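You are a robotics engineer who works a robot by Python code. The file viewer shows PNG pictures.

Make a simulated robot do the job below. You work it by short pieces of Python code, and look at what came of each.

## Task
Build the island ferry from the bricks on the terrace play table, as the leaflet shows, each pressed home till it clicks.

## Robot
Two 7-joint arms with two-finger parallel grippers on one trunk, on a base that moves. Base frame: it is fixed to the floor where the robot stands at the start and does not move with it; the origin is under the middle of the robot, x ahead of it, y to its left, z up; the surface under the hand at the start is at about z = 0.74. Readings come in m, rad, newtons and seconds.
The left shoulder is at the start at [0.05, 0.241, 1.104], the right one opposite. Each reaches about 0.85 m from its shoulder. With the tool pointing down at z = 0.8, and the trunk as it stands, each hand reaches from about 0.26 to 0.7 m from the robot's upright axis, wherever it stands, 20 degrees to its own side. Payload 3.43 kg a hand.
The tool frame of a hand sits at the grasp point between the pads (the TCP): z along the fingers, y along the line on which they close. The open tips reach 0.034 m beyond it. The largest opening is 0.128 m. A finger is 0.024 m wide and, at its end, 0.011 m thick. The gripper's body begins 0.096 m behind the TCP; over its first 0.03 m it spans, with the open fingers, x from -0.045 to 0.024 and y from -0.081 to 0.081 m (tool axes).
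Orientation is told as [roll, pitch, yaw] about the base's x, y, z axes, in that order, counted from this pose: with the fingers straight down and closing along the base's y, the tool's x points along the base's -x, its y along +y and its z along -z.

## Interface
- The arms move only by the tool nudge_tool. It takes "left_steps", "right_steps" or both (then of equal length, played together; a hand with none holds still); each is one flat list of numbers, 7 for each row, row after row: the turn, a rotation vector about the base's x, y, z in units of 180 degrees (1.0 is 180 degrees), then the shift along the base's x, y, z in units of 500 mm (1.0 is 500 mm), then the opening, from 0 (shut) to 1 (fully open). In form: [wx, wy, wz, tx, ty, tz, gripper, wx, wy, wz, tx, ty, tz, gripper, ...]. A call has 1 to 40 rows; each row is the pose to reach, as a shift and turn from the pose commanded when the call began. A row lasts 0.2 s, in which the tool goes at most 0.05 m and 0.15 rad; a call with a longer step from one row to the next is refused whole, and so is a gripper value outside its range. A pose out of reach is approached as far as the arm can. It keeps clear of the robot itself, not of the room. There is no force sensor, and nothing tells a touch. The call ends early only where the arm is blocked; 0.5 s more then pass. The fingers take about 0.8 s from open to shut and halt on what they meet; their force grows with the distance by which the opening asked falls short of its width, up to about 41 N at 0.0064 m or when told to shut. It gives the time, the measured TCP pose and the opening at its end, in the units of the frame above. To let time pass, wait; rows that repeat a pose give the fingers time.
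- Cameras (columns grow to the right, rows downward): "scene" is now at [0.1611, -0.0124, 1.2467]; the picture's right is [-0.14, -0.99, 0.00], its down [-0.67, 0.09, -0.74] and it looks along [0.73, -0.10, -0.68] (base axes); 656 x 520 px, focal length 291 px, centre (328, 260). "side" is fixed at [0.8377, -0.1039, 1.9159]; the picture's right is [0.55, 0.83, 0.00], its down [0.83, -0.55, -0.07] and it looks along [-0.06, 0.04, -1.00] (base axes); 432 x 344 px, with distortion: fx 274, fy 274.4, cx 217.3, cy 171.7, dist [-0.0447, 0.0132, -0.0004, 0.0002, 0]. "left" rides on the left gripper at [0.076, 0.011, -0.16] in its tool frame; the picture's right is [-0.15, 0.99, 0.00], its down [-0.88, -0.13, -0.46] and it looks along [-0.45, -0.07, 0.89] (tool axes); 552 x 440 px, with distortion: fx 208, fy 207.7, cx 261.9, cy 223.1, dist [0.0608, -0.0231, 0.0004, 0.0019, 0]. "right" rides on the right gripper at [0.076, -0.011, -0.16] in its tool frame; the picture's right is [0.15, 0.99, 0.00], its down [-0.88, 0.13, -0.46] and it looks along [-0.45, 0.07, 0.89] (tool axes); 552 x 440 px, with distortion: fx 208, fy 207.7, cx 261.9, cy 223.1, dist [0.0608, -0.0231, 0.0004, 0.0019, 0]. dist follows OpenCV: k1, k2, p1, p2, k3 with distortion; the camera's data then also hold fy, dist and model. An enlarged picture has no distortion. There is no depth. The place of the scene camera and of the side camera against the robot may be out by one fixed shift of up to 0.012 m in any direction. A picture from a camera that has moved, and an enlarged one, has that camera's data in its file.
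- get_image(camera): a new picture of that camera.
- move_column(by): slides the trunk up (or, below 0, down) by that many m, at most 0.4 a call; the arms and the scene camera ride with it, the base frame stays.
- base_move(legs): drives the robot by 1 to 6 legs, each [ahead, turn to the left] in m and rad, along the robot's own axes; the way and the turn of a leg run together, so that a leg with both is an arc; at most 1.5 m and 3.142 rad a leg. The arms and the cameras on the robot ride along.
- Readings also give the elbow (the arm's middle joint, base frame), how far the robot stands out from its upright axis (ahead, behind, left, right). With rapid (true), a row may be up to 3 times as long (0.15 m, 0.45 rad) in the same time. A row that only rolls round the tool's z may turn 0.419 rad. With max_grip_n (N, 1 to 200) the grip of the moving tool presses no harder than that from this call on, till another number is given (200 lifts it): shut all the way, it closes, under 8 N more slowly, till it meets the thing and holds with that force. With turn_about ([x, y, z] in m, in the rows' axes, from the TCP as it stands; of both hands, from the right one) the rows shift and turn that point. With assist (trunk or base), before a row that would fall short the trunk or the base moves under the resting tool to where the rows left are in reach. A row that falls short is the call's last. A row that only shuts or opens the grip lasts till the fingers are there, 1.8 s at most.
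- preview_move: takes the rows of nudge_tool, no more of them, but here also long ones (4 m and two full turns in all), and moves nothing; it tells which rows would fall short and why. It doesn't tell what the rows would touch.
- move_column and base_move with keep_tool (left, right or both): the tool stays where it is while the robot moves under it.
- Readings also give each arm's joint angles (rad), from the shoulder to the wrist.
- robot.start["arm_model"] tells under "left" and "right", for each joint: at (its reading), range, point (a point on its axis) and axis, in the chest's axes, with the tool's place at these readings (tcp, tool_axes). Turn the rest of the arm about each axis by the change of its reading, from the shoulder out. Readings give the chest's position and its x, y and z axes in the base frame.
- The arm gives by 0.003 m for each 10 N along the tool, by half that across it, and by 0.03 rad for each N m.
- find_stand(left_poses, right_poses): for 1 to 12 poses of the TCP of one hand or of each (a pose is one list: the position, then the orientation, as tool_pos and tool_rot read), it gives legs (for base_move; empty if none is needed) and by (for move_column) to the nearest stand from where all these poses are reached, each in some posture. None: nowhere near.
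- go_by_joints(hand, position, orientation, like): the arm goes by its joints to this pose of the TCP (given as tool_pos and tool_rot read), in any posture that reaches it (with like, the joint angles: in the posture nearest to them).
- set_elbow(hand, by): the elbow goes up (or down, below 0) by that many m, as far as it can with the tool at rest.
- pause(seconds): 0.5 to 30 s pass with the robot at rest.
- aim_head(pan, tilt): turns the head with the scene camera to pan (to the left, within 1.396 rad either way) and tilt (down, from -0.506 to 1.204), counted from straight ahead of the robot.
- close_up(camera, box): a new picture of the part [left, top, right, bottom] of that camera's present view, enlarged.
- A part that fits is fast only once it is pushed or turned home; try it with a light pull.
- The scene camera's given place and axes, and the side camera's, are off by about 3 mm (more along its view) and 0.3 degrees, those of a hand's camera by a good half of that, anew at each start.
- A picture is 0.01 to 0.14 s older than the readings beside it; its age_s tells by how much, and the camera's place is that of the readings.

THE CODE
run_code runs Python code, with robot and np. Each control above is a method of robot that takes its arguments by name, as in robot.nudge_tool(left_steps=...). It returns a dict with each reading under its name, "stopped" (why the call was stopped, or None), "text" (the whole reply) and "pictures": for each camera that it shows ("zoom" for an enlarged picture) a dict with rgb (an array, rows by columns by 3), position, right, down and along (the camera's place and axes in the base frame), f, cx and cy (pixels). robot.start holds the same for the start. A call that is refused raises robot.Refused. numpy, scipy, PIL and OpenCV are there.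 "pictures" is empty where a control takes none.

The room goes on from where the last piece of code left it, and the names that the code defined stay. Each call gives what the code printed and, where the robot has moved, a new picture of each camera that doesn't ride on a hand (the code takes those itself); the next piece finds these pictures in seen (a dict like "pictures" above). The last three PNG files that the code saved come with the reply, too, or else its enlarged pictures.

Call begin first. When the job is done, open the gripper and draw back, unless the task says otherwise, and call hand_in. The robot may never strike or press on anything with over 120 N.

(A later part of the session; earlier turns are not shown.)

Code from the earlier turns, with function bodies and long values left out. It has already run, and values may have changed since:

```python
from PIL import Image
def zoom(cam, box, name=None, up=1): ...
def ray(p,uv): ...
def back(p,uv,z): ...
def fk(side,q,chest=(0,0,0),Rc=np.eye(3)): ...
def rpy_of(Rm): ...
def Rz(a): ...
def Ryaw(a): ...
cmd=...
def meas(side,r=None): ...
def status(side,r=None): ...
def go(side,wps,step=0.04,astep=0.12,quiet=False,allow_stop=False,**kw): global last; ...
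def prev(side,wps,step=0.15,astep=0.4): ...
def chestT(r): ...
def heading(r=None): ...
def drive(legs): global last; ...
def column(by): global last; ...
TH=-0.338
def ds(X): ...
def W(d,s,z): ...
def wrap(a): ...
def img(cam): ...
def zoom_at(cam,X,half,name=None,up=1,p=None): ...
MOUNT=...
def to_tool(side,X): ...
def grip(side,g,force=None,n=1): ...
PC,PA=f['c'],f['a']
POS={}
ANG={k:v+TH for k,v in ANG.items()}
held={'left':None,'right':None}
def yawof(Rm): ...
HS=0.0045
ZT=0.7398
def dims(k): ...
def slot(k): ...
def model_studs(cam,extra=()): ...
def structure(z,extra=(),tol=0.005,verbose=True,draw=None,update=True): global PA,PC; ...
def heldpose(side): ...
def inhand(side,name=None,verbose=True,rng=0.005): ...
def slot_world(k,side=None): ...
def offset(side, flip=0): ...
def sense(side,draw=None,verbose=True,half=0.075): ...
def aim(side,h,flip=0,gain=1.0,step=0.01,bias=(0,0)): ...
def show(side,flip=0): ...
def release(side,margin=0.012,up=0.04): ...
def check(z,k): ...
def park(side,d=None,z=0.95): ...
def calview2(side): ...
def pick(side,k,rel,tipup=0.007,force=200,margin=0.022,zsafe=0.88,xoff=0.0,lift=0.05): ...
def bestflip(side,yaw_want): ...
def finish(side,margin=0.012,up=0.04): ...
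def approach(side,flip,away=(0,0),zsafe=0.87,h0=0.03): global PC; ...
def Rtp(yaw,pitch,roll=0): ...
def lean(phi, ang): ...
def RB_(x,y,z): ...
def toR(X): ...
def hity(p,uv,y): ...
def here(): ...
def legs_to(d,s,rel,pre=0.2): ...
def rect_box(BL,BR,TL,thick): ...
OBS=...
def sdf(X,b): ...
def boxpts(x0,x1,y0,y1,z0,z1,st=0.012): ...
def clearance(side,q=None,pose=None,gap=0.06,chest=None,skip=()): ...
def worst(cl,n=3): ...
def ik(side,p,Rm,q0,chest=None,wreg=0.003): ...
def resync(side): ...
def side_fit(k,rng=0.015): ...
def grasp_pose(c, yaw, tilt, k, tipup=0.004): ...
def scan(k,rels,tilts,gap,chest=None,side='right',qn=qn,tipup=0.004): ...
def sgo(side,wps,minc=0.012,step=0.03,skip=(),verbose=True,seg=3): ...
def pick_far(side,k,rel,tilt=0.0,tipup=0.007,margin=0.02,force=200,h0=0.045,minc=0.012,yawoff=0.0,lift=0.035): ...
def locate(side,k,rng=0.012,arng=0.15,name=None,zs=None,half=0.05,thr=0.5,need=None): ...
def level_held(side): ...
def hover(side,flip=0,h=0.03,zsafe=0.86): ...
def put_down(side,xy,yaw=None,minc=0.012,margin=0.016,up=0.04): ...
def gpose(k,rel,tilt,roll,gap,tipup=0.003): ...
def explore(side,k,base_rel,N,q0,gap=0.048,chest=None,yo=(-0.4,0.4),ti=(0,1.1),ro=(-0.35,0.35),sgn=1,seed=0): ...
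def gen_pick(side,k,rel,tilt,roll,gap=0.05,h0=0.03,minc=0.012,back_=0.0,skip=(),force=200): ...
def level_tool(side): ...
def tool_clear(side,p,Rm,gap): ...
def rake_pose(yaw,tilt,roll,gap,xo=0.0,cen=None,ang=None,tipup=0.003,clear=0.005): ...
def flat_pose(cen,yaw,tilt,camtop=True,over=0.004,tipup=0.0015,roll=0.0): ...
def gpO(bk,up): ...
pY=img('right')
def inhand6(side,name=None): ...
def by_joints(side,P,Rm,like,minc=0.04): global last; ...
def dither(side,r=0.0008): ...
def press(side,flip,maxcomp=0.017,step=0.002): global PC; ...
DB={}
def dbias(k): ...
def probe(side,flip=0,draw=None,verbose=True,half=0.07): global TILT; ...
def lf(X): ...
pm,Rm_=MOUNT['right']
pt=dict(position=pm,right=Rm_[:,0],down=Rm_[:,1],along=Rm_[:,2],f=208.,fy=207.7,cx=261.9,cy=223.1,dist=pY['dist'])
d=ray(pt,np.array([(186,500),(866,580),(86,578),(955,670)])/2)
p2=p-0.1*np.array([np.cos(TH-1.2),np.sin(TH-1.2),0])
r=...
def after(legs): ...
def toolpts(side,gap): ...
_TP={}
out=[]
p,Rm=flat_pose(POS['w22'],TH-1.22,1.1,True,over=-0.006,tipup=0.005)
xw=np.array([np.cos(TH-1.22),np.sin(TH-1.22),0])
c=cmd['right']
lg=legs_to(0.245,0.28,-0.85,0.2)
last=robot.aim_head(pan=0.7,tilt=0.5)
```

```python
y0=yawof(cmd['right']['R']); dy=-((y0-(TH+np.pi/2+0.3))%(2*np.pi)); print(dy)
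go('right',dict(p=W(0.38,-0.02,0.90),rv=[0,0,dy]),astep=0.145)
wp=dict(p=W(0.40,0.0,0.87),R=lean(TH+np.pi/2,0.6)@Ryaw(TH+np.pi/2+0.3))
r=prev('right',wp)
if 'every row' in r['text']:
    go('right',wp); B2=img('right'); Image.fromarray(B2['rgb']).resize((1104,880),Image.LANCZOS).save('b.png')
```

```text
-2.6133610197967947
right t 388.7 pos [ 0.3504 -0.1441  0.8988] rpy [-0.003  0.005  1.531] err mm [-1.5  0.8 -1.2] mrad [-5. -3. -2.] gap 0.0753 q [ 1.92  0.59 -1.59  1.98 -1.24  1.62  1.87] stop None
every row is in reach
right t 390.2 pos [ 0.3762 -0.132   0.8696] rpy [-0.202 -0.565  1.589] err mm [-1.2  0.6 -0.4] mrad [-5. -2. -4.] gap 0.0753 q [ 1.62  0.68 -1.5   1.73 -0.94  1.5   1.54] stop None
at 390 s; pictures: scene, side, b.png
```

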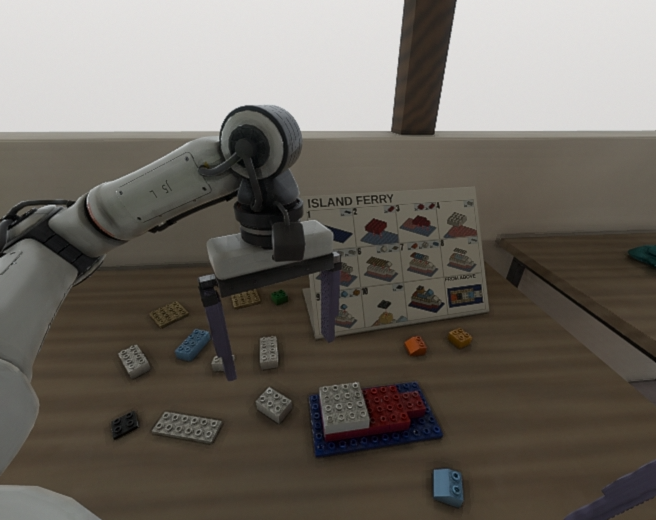

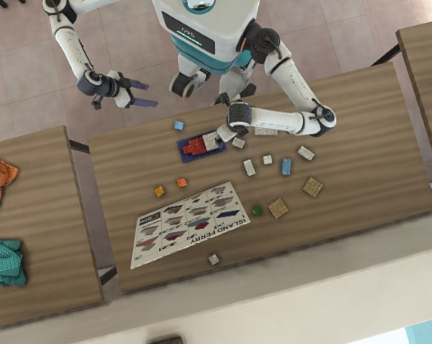

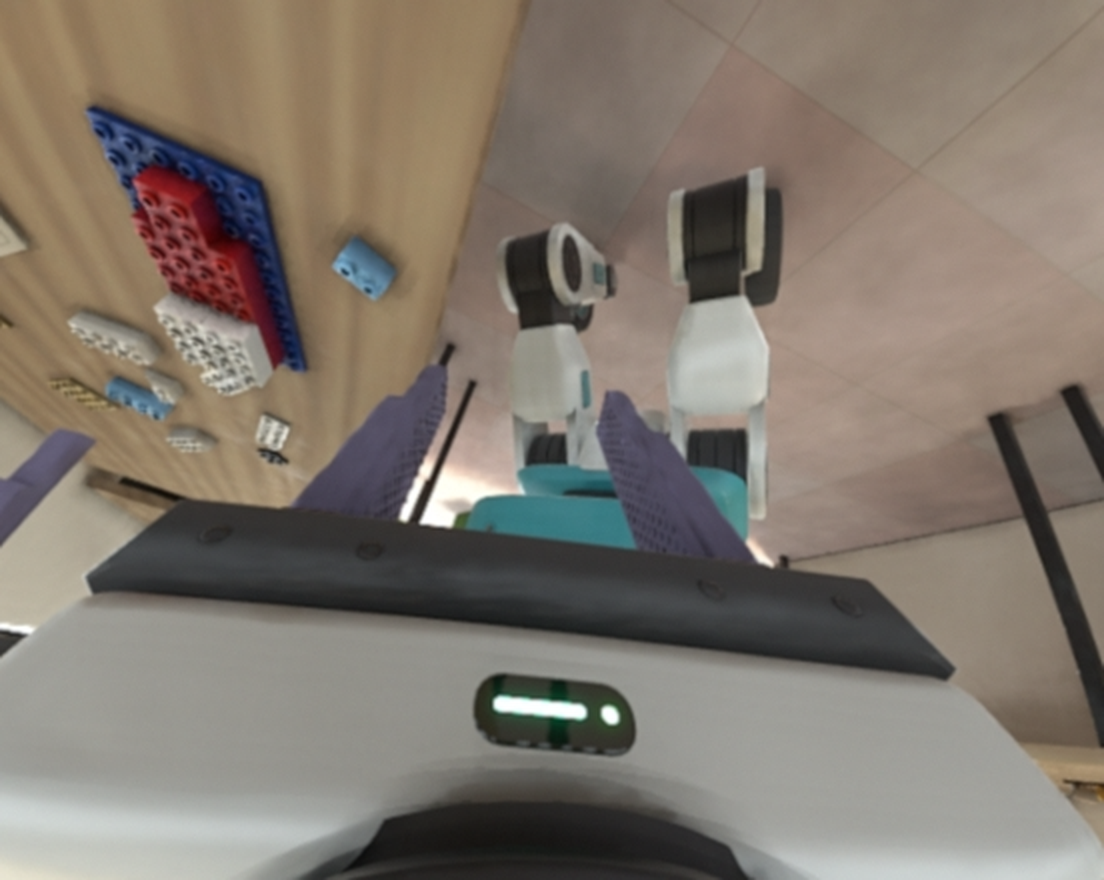

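```python
go('right',[dict(p=W(0.36,-0.04,0.93),R=Ryaw(TH+np.pi/2+0.3)),dict(p=RB_(0.34,-0.28,0.93),rv=[0,0,2.6])],astep=0.145)
r=drive([[0.07,0]]); print(here())
if r['stopped']: resync('left'); resync('right')
status('left')
YW=TH-1.24; TW=1.04; xw=np.array([np.cos(YW),np.sin(YW),0])
def gpW(bk,up,ov=-0.005):
    p,Rm=flat_pose(POS['w22'],YW,TW,True,over=ov,tipup=0.004); return dict(p=p-xw*bk+[0,0,up],R=Rm)
qb,e=ik('left',gpW(0,0)['p'],gpW(0,0)['R'],np.array([1.4,1.0,-1.8,0.8,-0.1,0.65,-1.55])); print(qb.round(2),e,worst(clearance('left',qb,gap=0.05),4))
Pf=W(0.88,0.50,0.92)
qf,e=ik('left',Pf,gpW(0,0)['R'],np.array([1.0,2.0,-1.7,1.5,0.3,0.9,-2.0])); print(qf.round(2),e,ds(fk('left',qf,*chestT(last))[2][3]),worst(clearance('left',qf,gap=0.05),3))
```

```text
right t 395.3 pos [ 0.1747 -0.1862  0.9294] rpy [ 0.     0.007 -2.152] err mm [-2.7  1.4 -0.6] mrad [ 6. -4. -2.] gap 0.0753 q [ 1.75  1.16 -1.24  2.15 -1.22  1.93 -1.06] stop None
base None [0.3203, 0.1747, -1.138] [0.3201, 0.1713, 1.0197] ds [0.2452 0.2678 1.0197] hd -1.1369 out [0.414, 0.28, 0.593, 0.583]
(np.float64(0.24518542608034727), np.float64(0.2677532573803698), np.float64(-0.7989358962602395))
left t 396.1 pos [ 0.7312 -0.0036  0.9111] rpy [ 0.004 -0.001  0.064] err mm [-1.  -0.  -3.5] mrad [ 4. -1.  1.] gap 0.1281 q [ 1.5   1.2  -1.01  2.19 -1.28  1.99 -0.9 ] stop None
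[ 1.4   0.91 -1.86  0.58 -0.14  0.76 -1.48] 5.962624904931709e-05 [('wall/finger', 0.02), ('rib12/body', 0.02), ('rib11/body', 0.021), ('rib13/body', 0.026)]
[ 0.78  2.29 -1.43  1.54  0.15  1.11 -1.83] 3.427546692153745e-05 [0.538  0.6658 1.1561] [('table/body', 0.187), ('green/finger', 0.196), ('leaflet/finger', 0.205)]
at 396 s; pictures: scene, side
```

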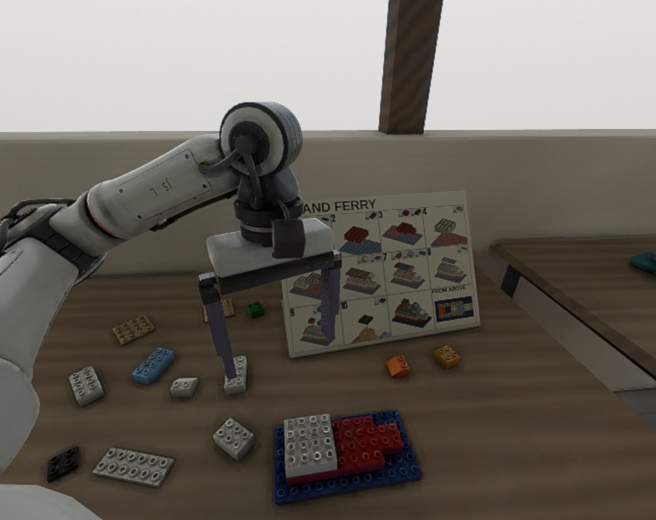

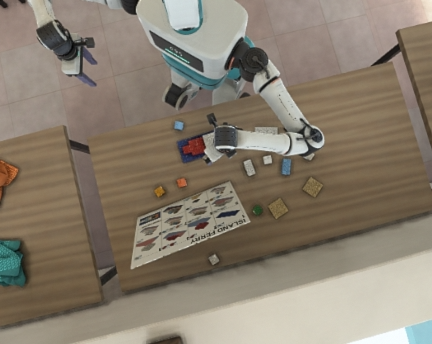

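```python
cmd['left']['p'][2]-=0.002
sgo('left',[dict(p=W(0.76,0.36,0.92),R=Ryaw(TH+1.0),g=0.05/0.128),dict(p=W(0.85,0.50,0.93),R=Ryaw(YW+np.pi))],step=0.045,seg=8)
by_joints('left',Pf,gpW(0,0)['R'],qf)
sgo('left',[dict(p=W(0.98,0.42,0.87)),gpW(0.20,0.05)],seg=3)
pY=img('left'); Image.fromarray(pY['rgb']).resize((1104,880),Image.LANCZOS).save('a.png')
prev('left',gpW(0,0),step=0.03)
```

```text
left t 399.6 pos [0.9673 0.1904 0.9284] rpy [0.008 0.001 1.565] err mm [-0.4  0.6 -1.6] mrad [-1.  8.  1.] gap 0.0504 q [ 1.14  1.9  -0.82  1.69 -1.38  1.89 -0.57] stop None
   least clearance (0.151, 'leaflet/body') elbow [0.611 0.661 1.069] chest z 1.0191
joint path clearance 0.133 zmin 0.892 [ 0.78  2.28 -1.43  1.54  0.15  1.11 -1.82]
left t 402.0 pos [0.9955 0.18   0.9196] rpy [0.001 1.04  1.565] err mm [-0.5  0.1 -0.4] mrad [0. 1. 1.] gap 0.0504 q [ 0.83  2.28 -1.43  1.54  0.1   1.1  -1.78] stop None
left t 405.8 pos [ 1.0746 -0.0466  0.8216] rpy [0.002 1.04  1.565] err mm [-0.8 -0.5 -0.1] mrad [ 0.  1. -0.] gap 0.0504 q [ 0.62  1.56 -0.88  1.18 -0.41  0.81 -1.4 ] stop None
   least clearance (0.043, 'green/finger') elbow [0.689 0.603 1.01 ] chest z 1.0209
every row is in reach
at 406 s; pictures: scene, side, a.png
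```

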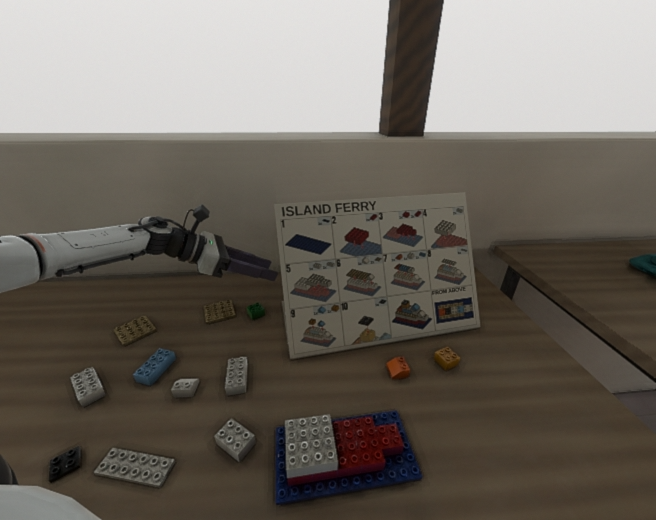

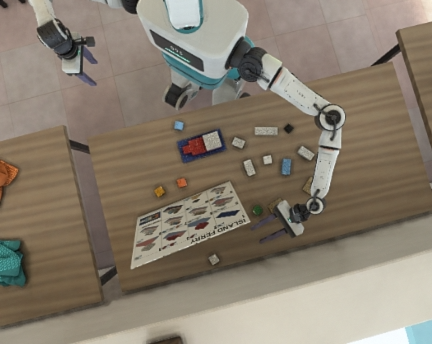

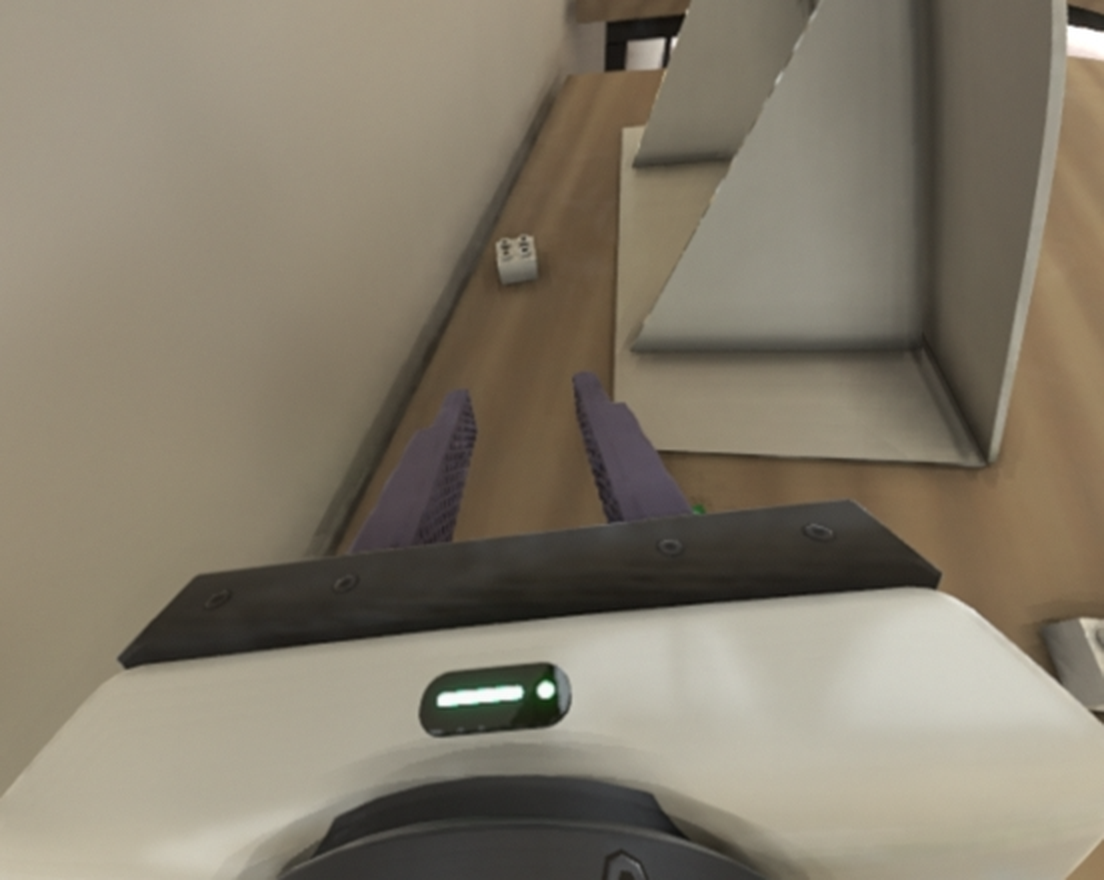

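```python
print(lf(back(pY,np.array([(632,350),(985,465),(635,165)])/2,0.743)))
sgo('left',gpW(0.11,0.035),seg=2); POS['w22'][2]=0.7635; locate('left','w22',rng=0.007)
sgo('left',gpW(0.05,0.022),seg=2,step=0.02); locate('left','w22',rng=0.007)
sgo('left',gpW(0.015,0.008),seg=2,step=0.015); locate('left','w22',rng=0.007,name='b.png')
pY=img('left'); Image.fromarray(pY['rgb']).resize((1104,880),Image.LANCZOS).save('a.png')
zoom('side',[190,200,280,272],'c.png',2);
```

```text
[[0.3316 0.1787 0.743 ]
 [0.4158 0.0011 0.743 ]
 [0.0763 0.1769 0.743 ]]
left t 407.5 pos [ 1.0731 -0.1366  0.8084] rpy [0.002 1.04  1.565] err mm [-1.7 -0.5  1.7] mrad [ 0.  1. -0.] gap 0.0504 q [ 0.84  1.27 -0.86  1.03 -0.82  0.83 -1.17] stop None
   least clearance (0.04, 'rib12/finger') elbow [0.72  0.541 0.964] chest z 1.0209
  found [ 1.0717 -0.276   0.7626] ds [1.1026 0.095 ] a -0.0074 n 4 / 4 rms px 0.11 minsc 0.75
left t 409.2 pos [ 1.0728 -0.1982  0.7951] rpy [0.003 1.037 1.565] err mm [ 0.6 -1.   1.4] mrad [ 3.  2. -1.] gap 0.0504 q [ 0.98  1.08 -0.9   0.85 -0.95  0.84 -1.14] stop None
   least clearance (0.032, 'rib11/finger') elbow [0.741 0.485 0.941] chest z 1.0209
  found [ 1.0708 -0.2758  0.7635] ds [1.1016 0.0949] a -0.0091 n 4 / 4 rms px 0.08 minsc 0.8
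left t 410.6 pos [ 1.0706 -0.2325  0.7796] rpy [0.003 1.037 1.565] err mm [-0.5 -0.6 -0.1] mrad [ 3.  2. -1.] gap 0.0504 q [ 1.05  0.94 -0.92  0.69 -0.99  0.85 -1.19] stop None
   least clearance (0.02, 'rib12/body') elbow [0.744 0.443 0.933] chest z 1.0208
  found [ 1.0711 -0.2768  0.7634] ds [1.1023 0.094 ] a -0.0059 n 4 / 4 rms px 0.09 minsc 0.82
at 411 s; pictures: scene, side, b.png, a.png, c.png
```

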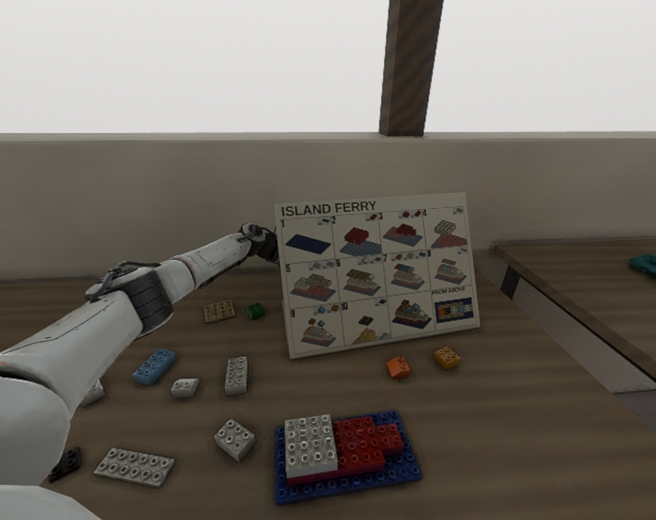

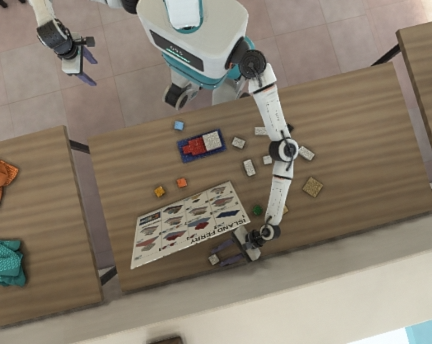

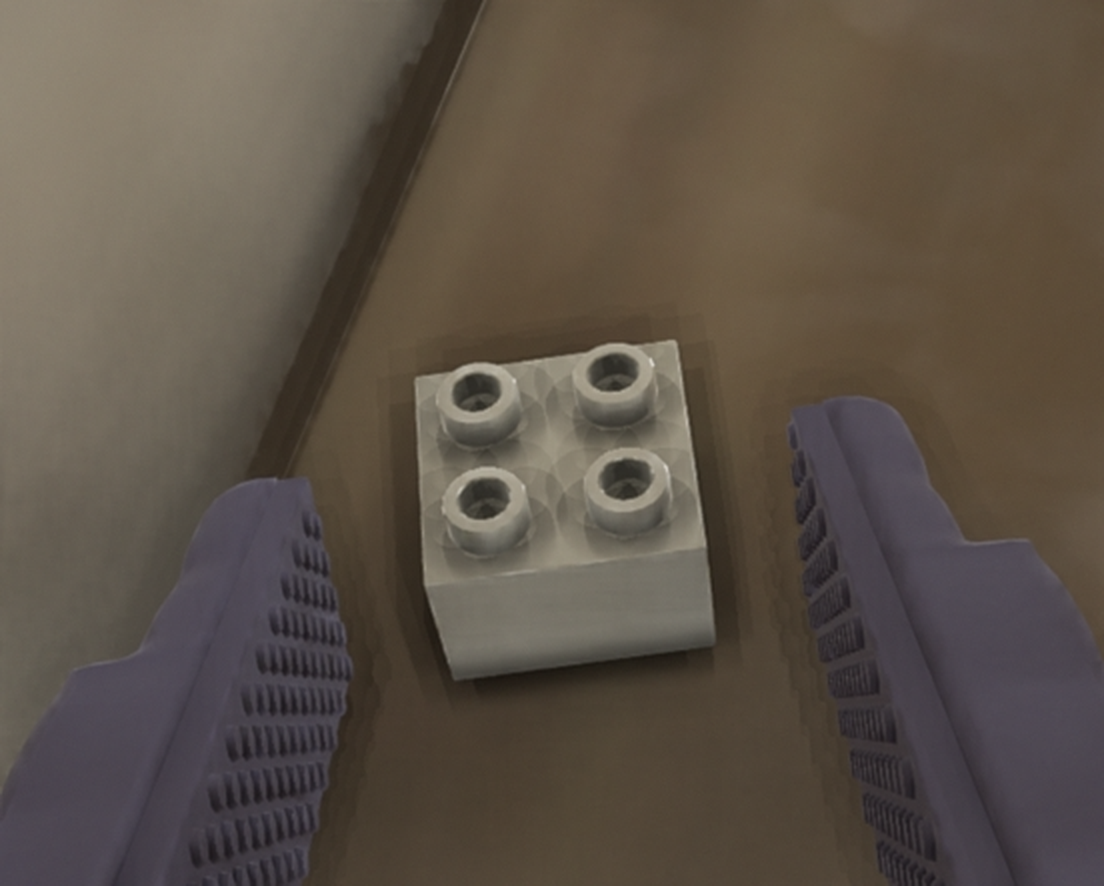

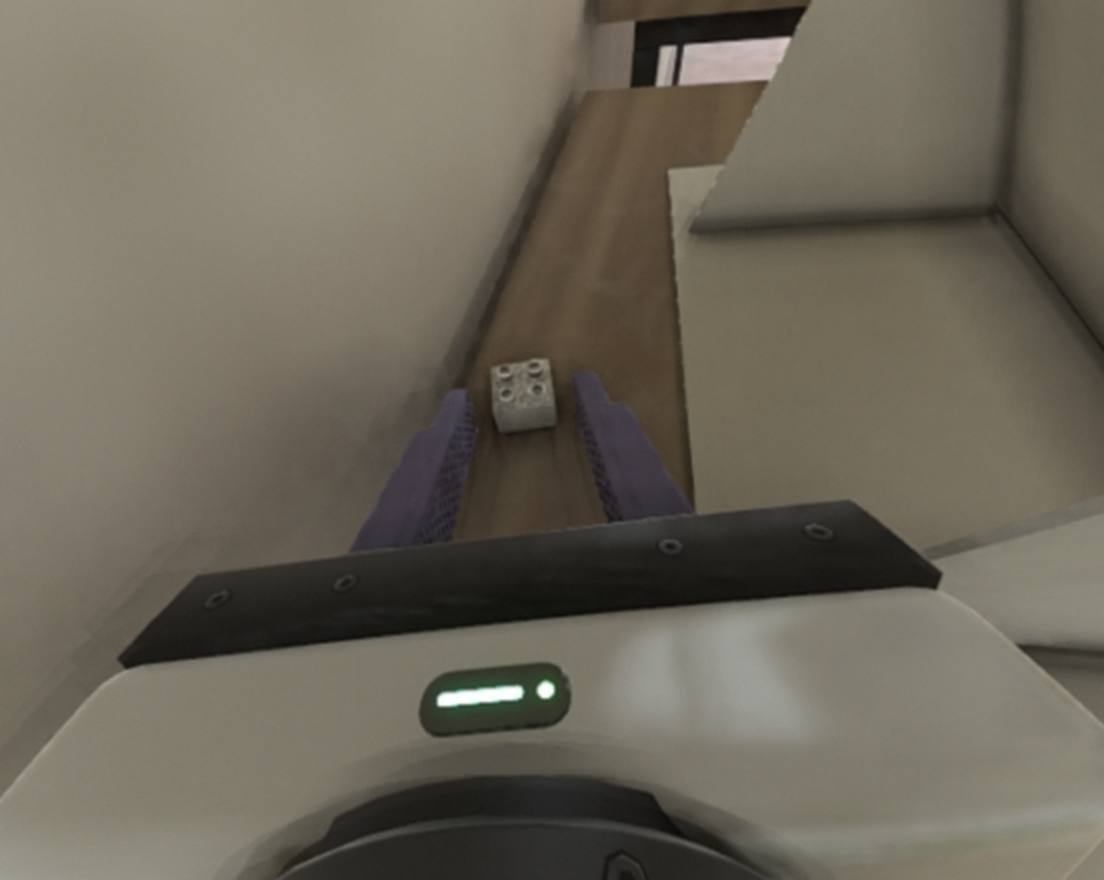

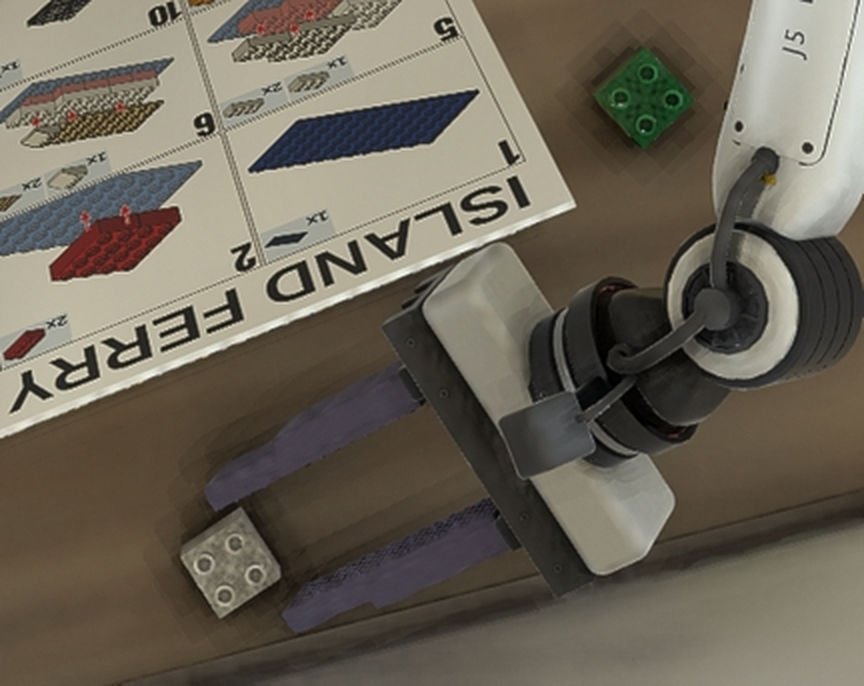

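```python
sgo('left',gpW(0.0,0.0),seg=2,step=0.008); locate('left','w22',rng=0.007)
held['left']=dict(k='w22',c=to_tool('left',POS['w22'])[0],a=0,w=0.0315,Rt=cmd['left']['R'].T@Rz(ANG['w22']))
grip('left',0.0,25); print(last['left_finger_gap'])
c=cmd['left']; p0=c['p'].copy()
sgo('left',[dict(p=p0+[0,0,0.008],step=0.008),dict(p=p0-xw*0.05+[0,0,0.022])],step=0.02,seg=2)
inhand6('left','b.png')
sgo('left',[dict(p=p0-xw*0.12+[0,0,0.04]),dict(p=p0-xw*0.23+[0,0,0.06])],step=0.03,seg=3)
inhand6('left')
```

```text
left t 412.1 pos [ 1.0716 -0.2471  0.7711] rpy [0.003 1.037 1.566] err mm [ 0.3  0.9 -0.6] mrad [ 3.  2. -0.] gap 0.0504 q [ 1.09  0.87 -0.92  0.57 -1.    0.87 -1.24] stop None
   least clearance (0.017, 'rib12/body') elbow [0.748 0.417 0.934] chest z 1.0209
  found [ 1.0712 -0.2774  0.7634] ds [1.1026 0.0935] a -0.0081 n 4 / 4 rms px 0.12 minsc 0.83
0.0308
left t 415.1 pos [ 1.0704 -0.199   0.7929] rpy [0.    1.039 1.566] err mm [-1.3 -1.  -0.8] mrad [ 1. -0.  2.] gap 0.0308 q [ 0.97  1.08 -0.9   0.86 -0.96  0.83 -1.14] stop None
   least clearance (0.022, 'rib12/body') elbow [0.739 0.49  0.944] chest z 1.0208
  held [ 8.3 -0.1 29.4] world rpy [-0.011 -0.014 -0.002] 0.46 0.61
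left t 417.9 pos [ 1.0717 -0.0183  0.8322] rpy [-0.001  1.038  1.563] err mm [-1.3 -0.3  0.5] mrad [ 2. -1.  0.] gap 0.0308 q [ 0.51  1.66 -0.87  1.23 -0.23  0.82 -1.51] stop None
   least clearance (0.046, 'green/finger') elbow [0.677 0.615 1.041] chest z 1.0208
  held [ 8.1 -0.1 30. ] world rpy [-0.009 -0.007 -0.007] 0.43 0.58
at 418 s; pictures: scene, side, b.png
```

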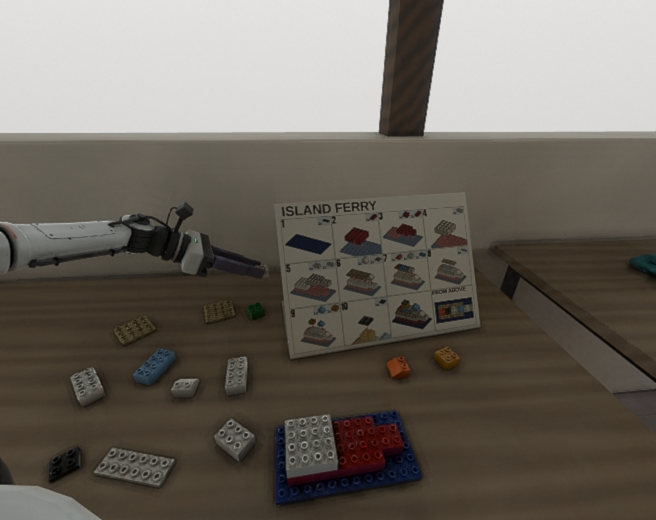

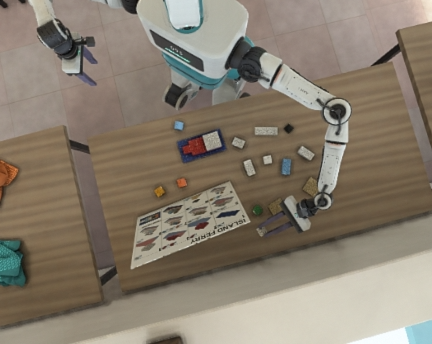

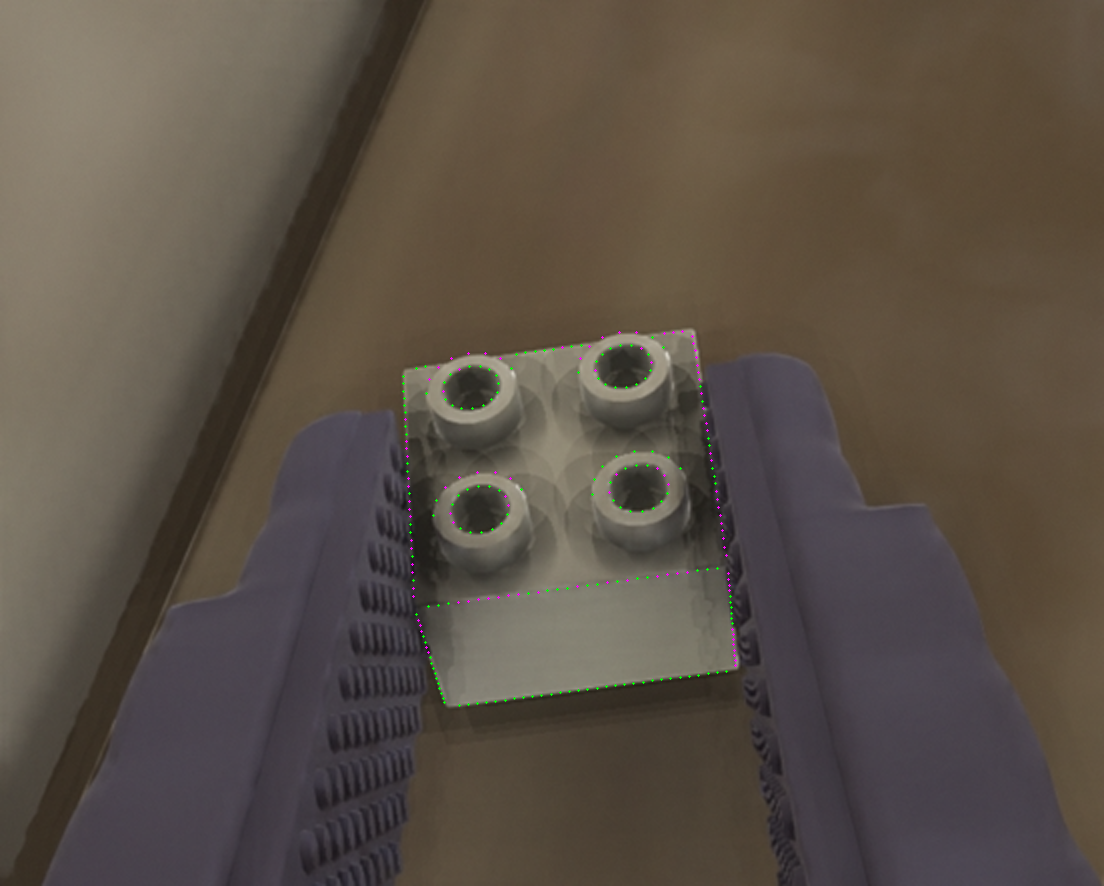

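```python
def part_box(k):
    D=dims(k); return (POS[k]*[1,1,0]+[0,0,ZT+(D[2]+HS)/2],Rz(ANG[k]),np.array([D[0],D[1],D[2]+HS])/2)
for k in ['lb24','tan2','tan1','w3','wslope','w4']: OBS[k]=part_box(k)
R1=Rz(-0.28)@cmd['left']['R']
sgo('left',[dict(p=W(1.0,0.39,0.835)),dict(p=W(0.88,0.39,0.82),R=R1)],step=0.035,seg=3)
put_down('left',W(0.875,0.36,0)[:2],margin=0.018,up=0.05,minc=0.009)
for k in ['lb24','tan2','tan1','w3','wslope','w4']: del OBS[k]
sgo('left',dict(p=W(0.85,0.46,0.92)),seg=4)
by_joints('left',W(0.82,0.44,0.92),Ryaw(TH+1.4),[1.3,1.7,-1.1,1.8,-1.4,1.85,-0.7])
print(ds(POS['w22']),wrap(ANG['w22']-TH))
```

```text
left t 420.0 pos [0.9582 0.0777 0.8212] rpy [0.009 1.037 1.287] err mm [-1.3  1.6  1.2] mrad [ 4.  4. -4.] gap 0.0308 q [ 0.6   1.97 -1.31  1.54  0.12  1.03 -2.01] stop None
   least clearance (0.043, 'green/finger') elbow [0.622 0.645 1.108] chest z 1.0208
left t 421.8 pos [0.9539 0.0789 0.7703] rpy [0.008 1.041 1.289] err mm [ 0.6  0.7 -0.4] mrad [ 0.  4. -1.] gap 0.0308 q [ 0.62  1.88 -1.43  1.5   0.17  0.99 -2.13] stop None
   least clearance (0.023, 'lb24/body') elbow [0.638 0.643 1.084] chest z 1.0209
  found [0.9451 0.0511 0.7643] ds [0.8747 0.3616] a -0.2905 n 4 / 4 rms px 0.14 minsc 0.79
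left t 425.5 pos [0.9539 0.1515 0.9208] rpy [0.003 1.038 1.285] err mm [-0.5 -0.6  0.8] mrad [ 2.  1. -1.] gap 0.0496 q [ 0.66  2.22 -1.32  1.52  0.13  1.29 -1.93] stop None
   least clearance (0.145, 'green/finger') elbow [0.565 0.653 1.16 ] chest z 1.0208
joint path clearance 0.12 zmin 0.881 [ 1.39  1.79 -0.98  1.87 -1.4   1.95 -0.82]
left t 428.1 pos [0.9203 0.1426 0.9191] rpy [0.003 0.001 1.061] err mm [ 0.8 -0.6 -0.9] mrad [ 1.  3. -1.] gap 0.0496 q [ 1.24  1.8  -0.85  1.86 -1.37  1.93 -0.83] stop None
[0.8747 0.3616 0.7643] 0.04754484661193459
at 428 s; pictures: scene, side, 1035_zoom.png
```

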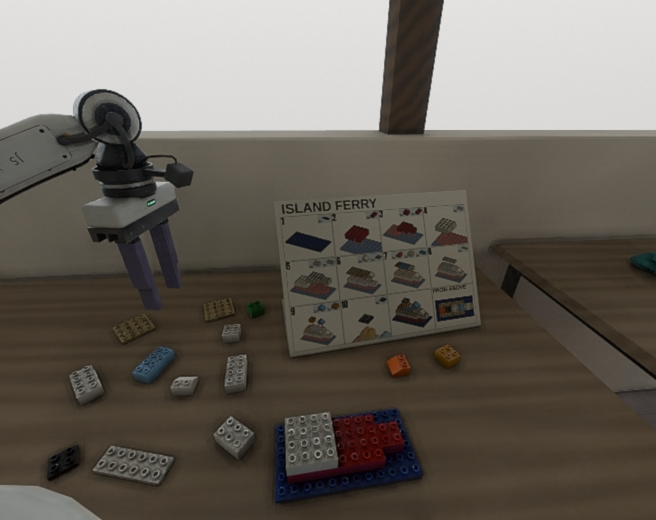

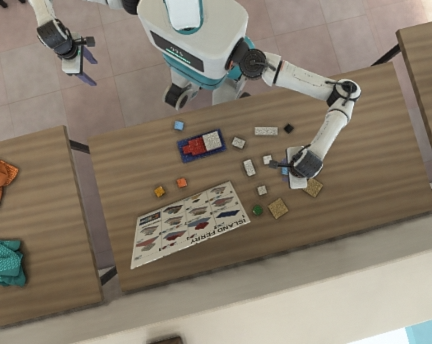

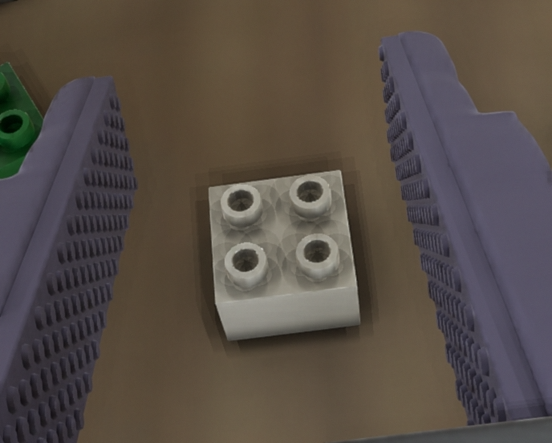

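```python
go('left',dict(p=RB_(0.33,0.33,0.91),R=Ryaw(heading()+1.3)))
drive([[-0.18,0]]); column(1.11-last['chest position'][2])
lg=legs_to(0.30,0.2,-0.3,0.2); print(lg)
drive(lg); print(here())
r=drive([[0.30-here()[0],0]]); print(here())
if r['stopped']: resync('left'); resync('right')
last=robot.aim_head(pan=0.35,tilt=0.8)
status('left'); status('right')
```

```text
left t 430.4 pos [0.7538 0.013  0.9106] rpy [ 0.002 -0.005  0.161] err mm [-2.6  0.4  0.6] mrad [ 3. -5. -2.] gap 0.0496 q [ 1.3   1.27 -0.82  2.19 -1.34  2.02 -0.9 ] stop None
base None [0.2434, 0.336, -1.137] [0.2433, 0.3368, 1.0293] ds [0.1179 0.3984 1.0293] hd -1.1409 out [0.407, 0.28, 0.603, 0.585]
col None [0.2428, 0.3372, 1.1087] [-0.281, 0.12]
[[0, np.float64(-0.827435295434678)], [np.float64(0.13977726835581555), 0], [0, np.float64(1.3303102570459275)]]
base None [0.1855, 0.21, -0.612] [0.1905, 0.2094, 1.1044] ds [0.1103 0.2607 1.1044] hd -0.6092 out [0.407, 0.28, 0.602, 0.584]
(np.float64(0.11028423105190938), np.float64(0.2607220711433711), np.float64(-0.2711939823657983))
base None [0.3463, 0.0996, -0.61] [0.3461, 0.1023, 1.1043] ds [0.2926 0.2113 1.1043] hd -0.6068 out [0.407, 0.28, 0.603, 0.584]
(np.float64(0.2925948029574918), np.float64(0.21127891821539263), np.float64(-0.26883480594326725))
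left t 443.6 pos [0.8025 0.1838 0.9915] rpy [ 0.002 -0.003  0.694] err mm [-2.2 -0.4  6.8] mrad [ 3. -1.  1.] gap 0.0496 q [ 1.37  1.28 -0.88  2.18 -1.32  2.01 -0.9 ] stop None
right t 443.6 pos [ 0.4627 -0.3231  1.0102] rpy [ 0.     0.006 -1.624] err mm [-4.9  1.   5.8] mrad [ 6. -0. -4.] gap 0.0753 q [ 1.7   1.15 -1.19  2.15 -1.23  1.95 -1.05] stop None
at 444 s; pictures: scene, side
```

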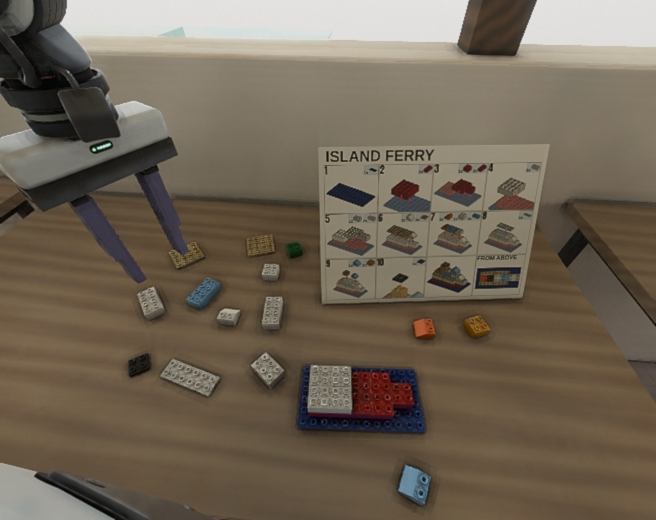

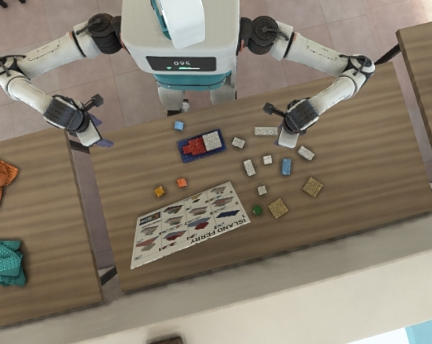

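```python
for s_ in cmd: cmd[s_]['p']=meas(s_)[0].copy()
pick('left','w3',0.0,zsafe=0.87)
fl=bestflip('left',PA+np.pi); approach('left',fl,away=(0.8,0),zsafe=0.88)
```

```text
left t 445.8 pos [0.8377 0.0622 0.8251] rpy [-0.003 -0.001 -0.23 ] err mm [ 0.9 -0.9 -3.4] mrad [-3. -0.  1.] gap 0.0539 q [ 1.18  0.94 -1.2   1.94 -1.77  1.69 -1.82] stop None
  found [0.8351 0.0601 0.7647] ds [0.7679 0.3336] a -0.235 n 8 / 8 rms px 0.07 minsc 0.84
  found [0.836  0.06   0.7643] ds [0.7688 0.3338] a -0.2299 n 8 / 8 rms px 0.11 minsc 0.79
  found [0.8359 0.061  0.7635] ds [0.7684 0.3347] a -0.2353 n 8 / 8 rms px 0.14 minsc 0.81
  found [0.8358 0.0602 0.764 ] ds [0.7685 0.334 ] a -0.232 n 8 / 8 rms px 0.14 minsc 0.79
  in hand mm [-0.02 -0.56 17.43] ring [-0.04 -0.59 17.77] a 0.0041 0.004 n 8 tilt(tool x,y) [0.005 0.   ] fit 0.33 0.7
gap 0.0303
left t 451.1 pos [0.8351 0.0612 0.8321] rpy [-0.003 -0.001 -0.237] err mm [-0.8  0.4  0.3] mrad [-3. -0. -2.] gap 0.0303 q [ 1.18  0.93 -1.2   1.94 -1.76  1.71 -1.82] stop None
  in hand mm [-0.79  0.01 17.46] ring [-0.62  0.03 17.24] a -0.0049 -0.0059 n 8 tilt(tool x,y) [ 0.009 -0.002] fit 0.33 0.68
left t 454.6 pos [ 0.6535 -0.0779  0.8351] rpy [-0.001 -0.003  1.283] err mm [-3.  -0.6 -1.1] mrad [ 3. -2. -5.] gap 0.0303 q [ 1.34  0.35 -1.46  1.95 -1.76  1.69  0.33] stop None
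z 0.8362 rd 0.8351 | off [ 0.37  0.04 30.22] yaw -0.0090 | hand [-0.3 -0.  16.7] | PCz 0.7509 n 26 e 0.20 tilt [-1. -4.]
z 0.8329 rd 0.8331 | off [ 0.57 -0.07 27.3 ] yaw 0.0009 | hand [-0.3 -0.  16.5] | PCz 0.7507 n 23 e 0.18 tilt [-1. -4.]
z 0.8146 rd 0.8143 | off [0.11 0.78 9.02] yaw 0.0036 | hand [-0.2 -0.  16.5] | PCz 0.7507 n 21 e 0.15 tilt [-0. -3.]
z 0.8124 rd 0.8133 | off [0.07 0.84 7.53] yaw 0.0035 | hand [-0.3 -0.  16.6] | PCz 0.7499 n 21 e 0.16 tilt [-1. -3.]
z 0.8111 rd 0.8105 | off [ 0.01 -0.21  5.32] yaw -0.0020 | hand [-0.3 -0.  16.6] | PCz 0.7508 n 21 e 0.15 tilt [-1. -3.]
at 457 s; pictures: scene, side, c.png, a.png
```

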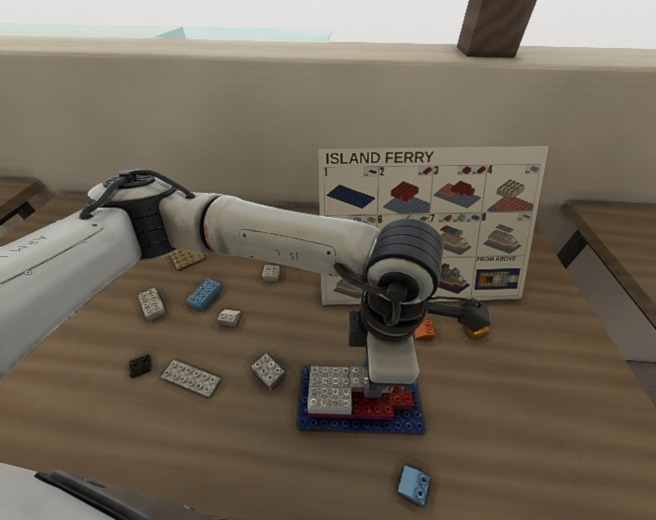

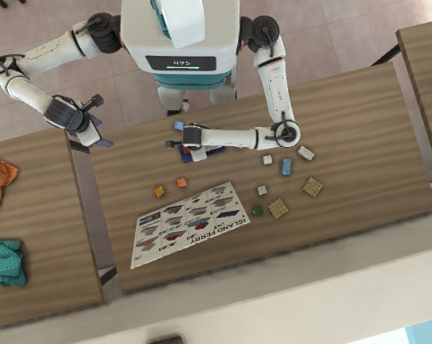

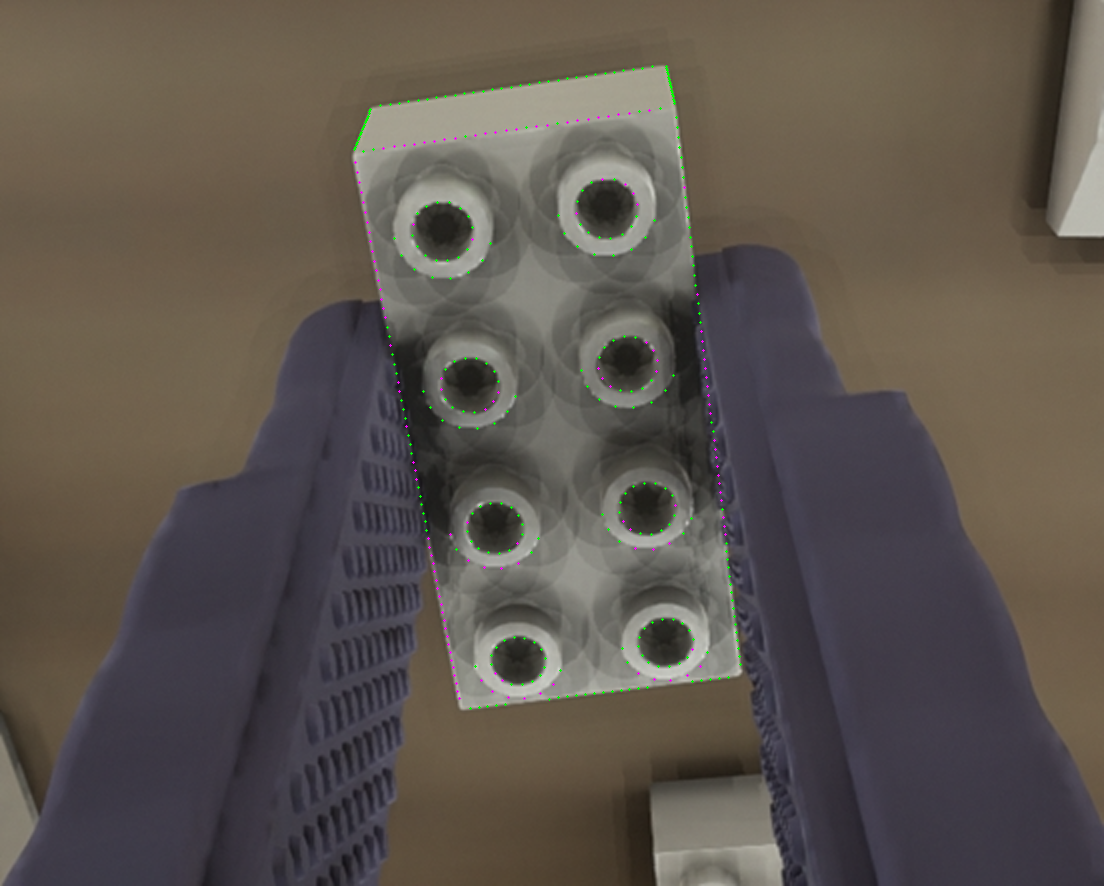

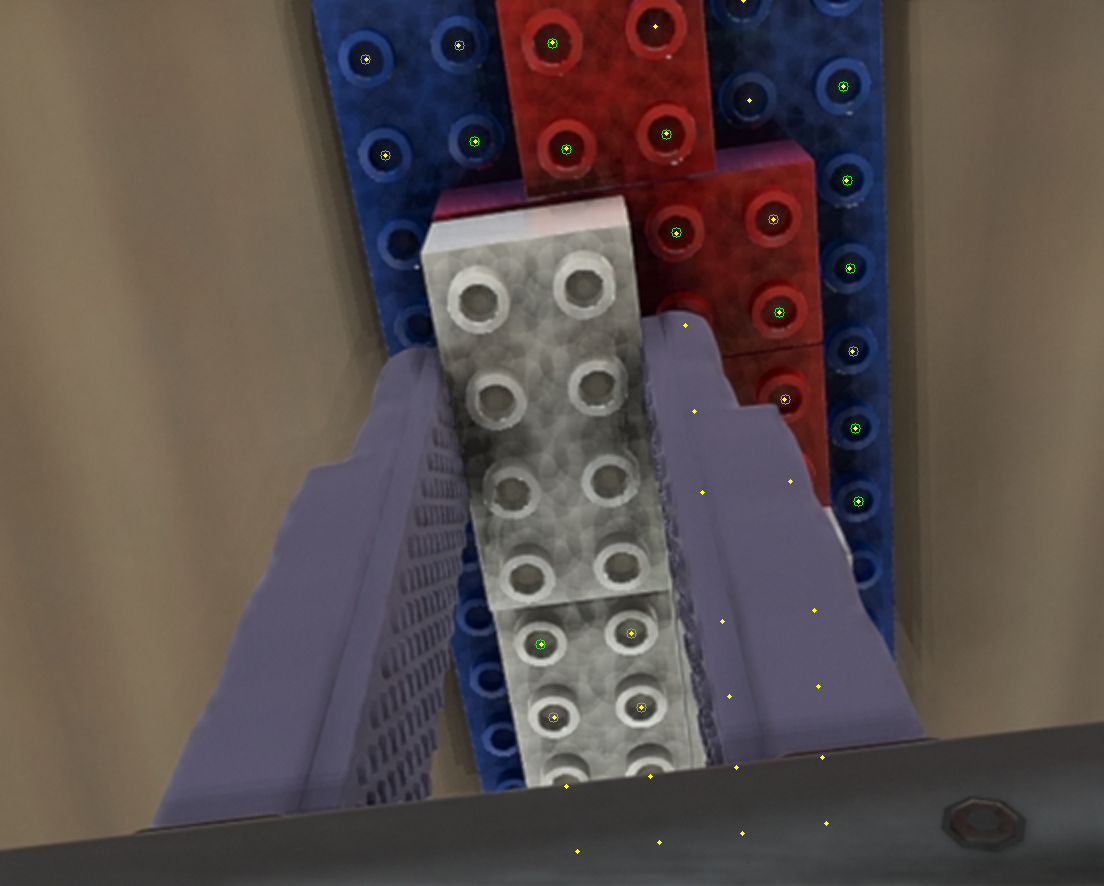

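```python
DB['w3']=0.0003; probe('left',fl)
ok=press('left',fl)
assert ok
finish('left')
zoom_at('scene',PC+[0,0,0.02],0.065,'b.png',1.5);
```

```text
z 0.8111 rd 0.8105 | off [-0.22 -0.18  4.78] yaw -0.0019 | hand [-0.5 -0.1 17.1] | PCz 0.7508 n 22 e 0.15 tilt [-1. -3.]
z 0.8095 rd 0.8108 | off [ 0.18 -0.03  4.36] yaw -0.0019 | hand [-0.5 -0.  17. ] | PCz 0.7497 n 21 e 0.16 tilt [-1. -3.]
z 0.8075 rd 0.8106 | off [ 0.18 -0.04  4.06] yaw -0.0018 | hand [-0.5 -0.1 17.1] | PCz 0.7479 n 22 e 0.17 tilt [-2. -2.]
  wiggle
z 0.8075 rd 0.8105 | off [ 0.18 -0.04  3.96] yaw -0.0021 | hand [-0.5 -0.1 17.1] | PCz 0.7480 n 22 e 0.17 tilt [-1. -3.]
z 0.8055 rd 0.8104 | off [ 0.19 -0.04  3.92] yaw -0.0016 | hand [-0.5 -0.1 17.1] | PCz 0.7461 n 22 e 0.16 tilt [-1. -3.]
z 0.8035 rd 0.8103 | off [ 0.19 -0.03  3.83] yaw -0.0015 | hand [-0.5 -0.  17.1] | PCz 0.7442 n 21 e 0.18 tilt [-3. -3.]
z 0.8015 rd 0.8084 | off [ 0.19 -0.02  3.51] yaw -0.0009 | hand [-0.5 -0.1 17.1] | PCz 0.7425 n 21 e 0.21 tilt [-4. -3.]
z 0.7995 rd 0.8055 | off [ 0.17 -0.03  1.14] yaw -0.0012 | hand [-0.5 -0.  17.1] | PCz 0.7429 n 20 e 0.19 tilt [-3. -5.]
z 0.7975 rd 0.8051 | off [ 0.18 -0.04  0.8 ] yaw -0.0011 | hand [-0.5 -0.  17.1] | PCz 0.7412 n 20 e 0.19 tilt [-3. -3.]
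z 0.8066 rd 0.8051 | off [ 0.16 -0.05  0.72] yaw -0.0009 | hand [-0.5 -0.1 17.1] | PCz 0.7503 n 20 e 0.18 tilt [-3. -2.]
clicked True comp mm 9.6
  struct shift mm [-0.38 -0.35  0.45] da -0.0005 n 38 / 39 / 56 e 0.16
check w3 [0.28 0.05 0.58] yaw -0.0003 n 8
at 465 s; pictures: scene, side, a.png, b.png
```

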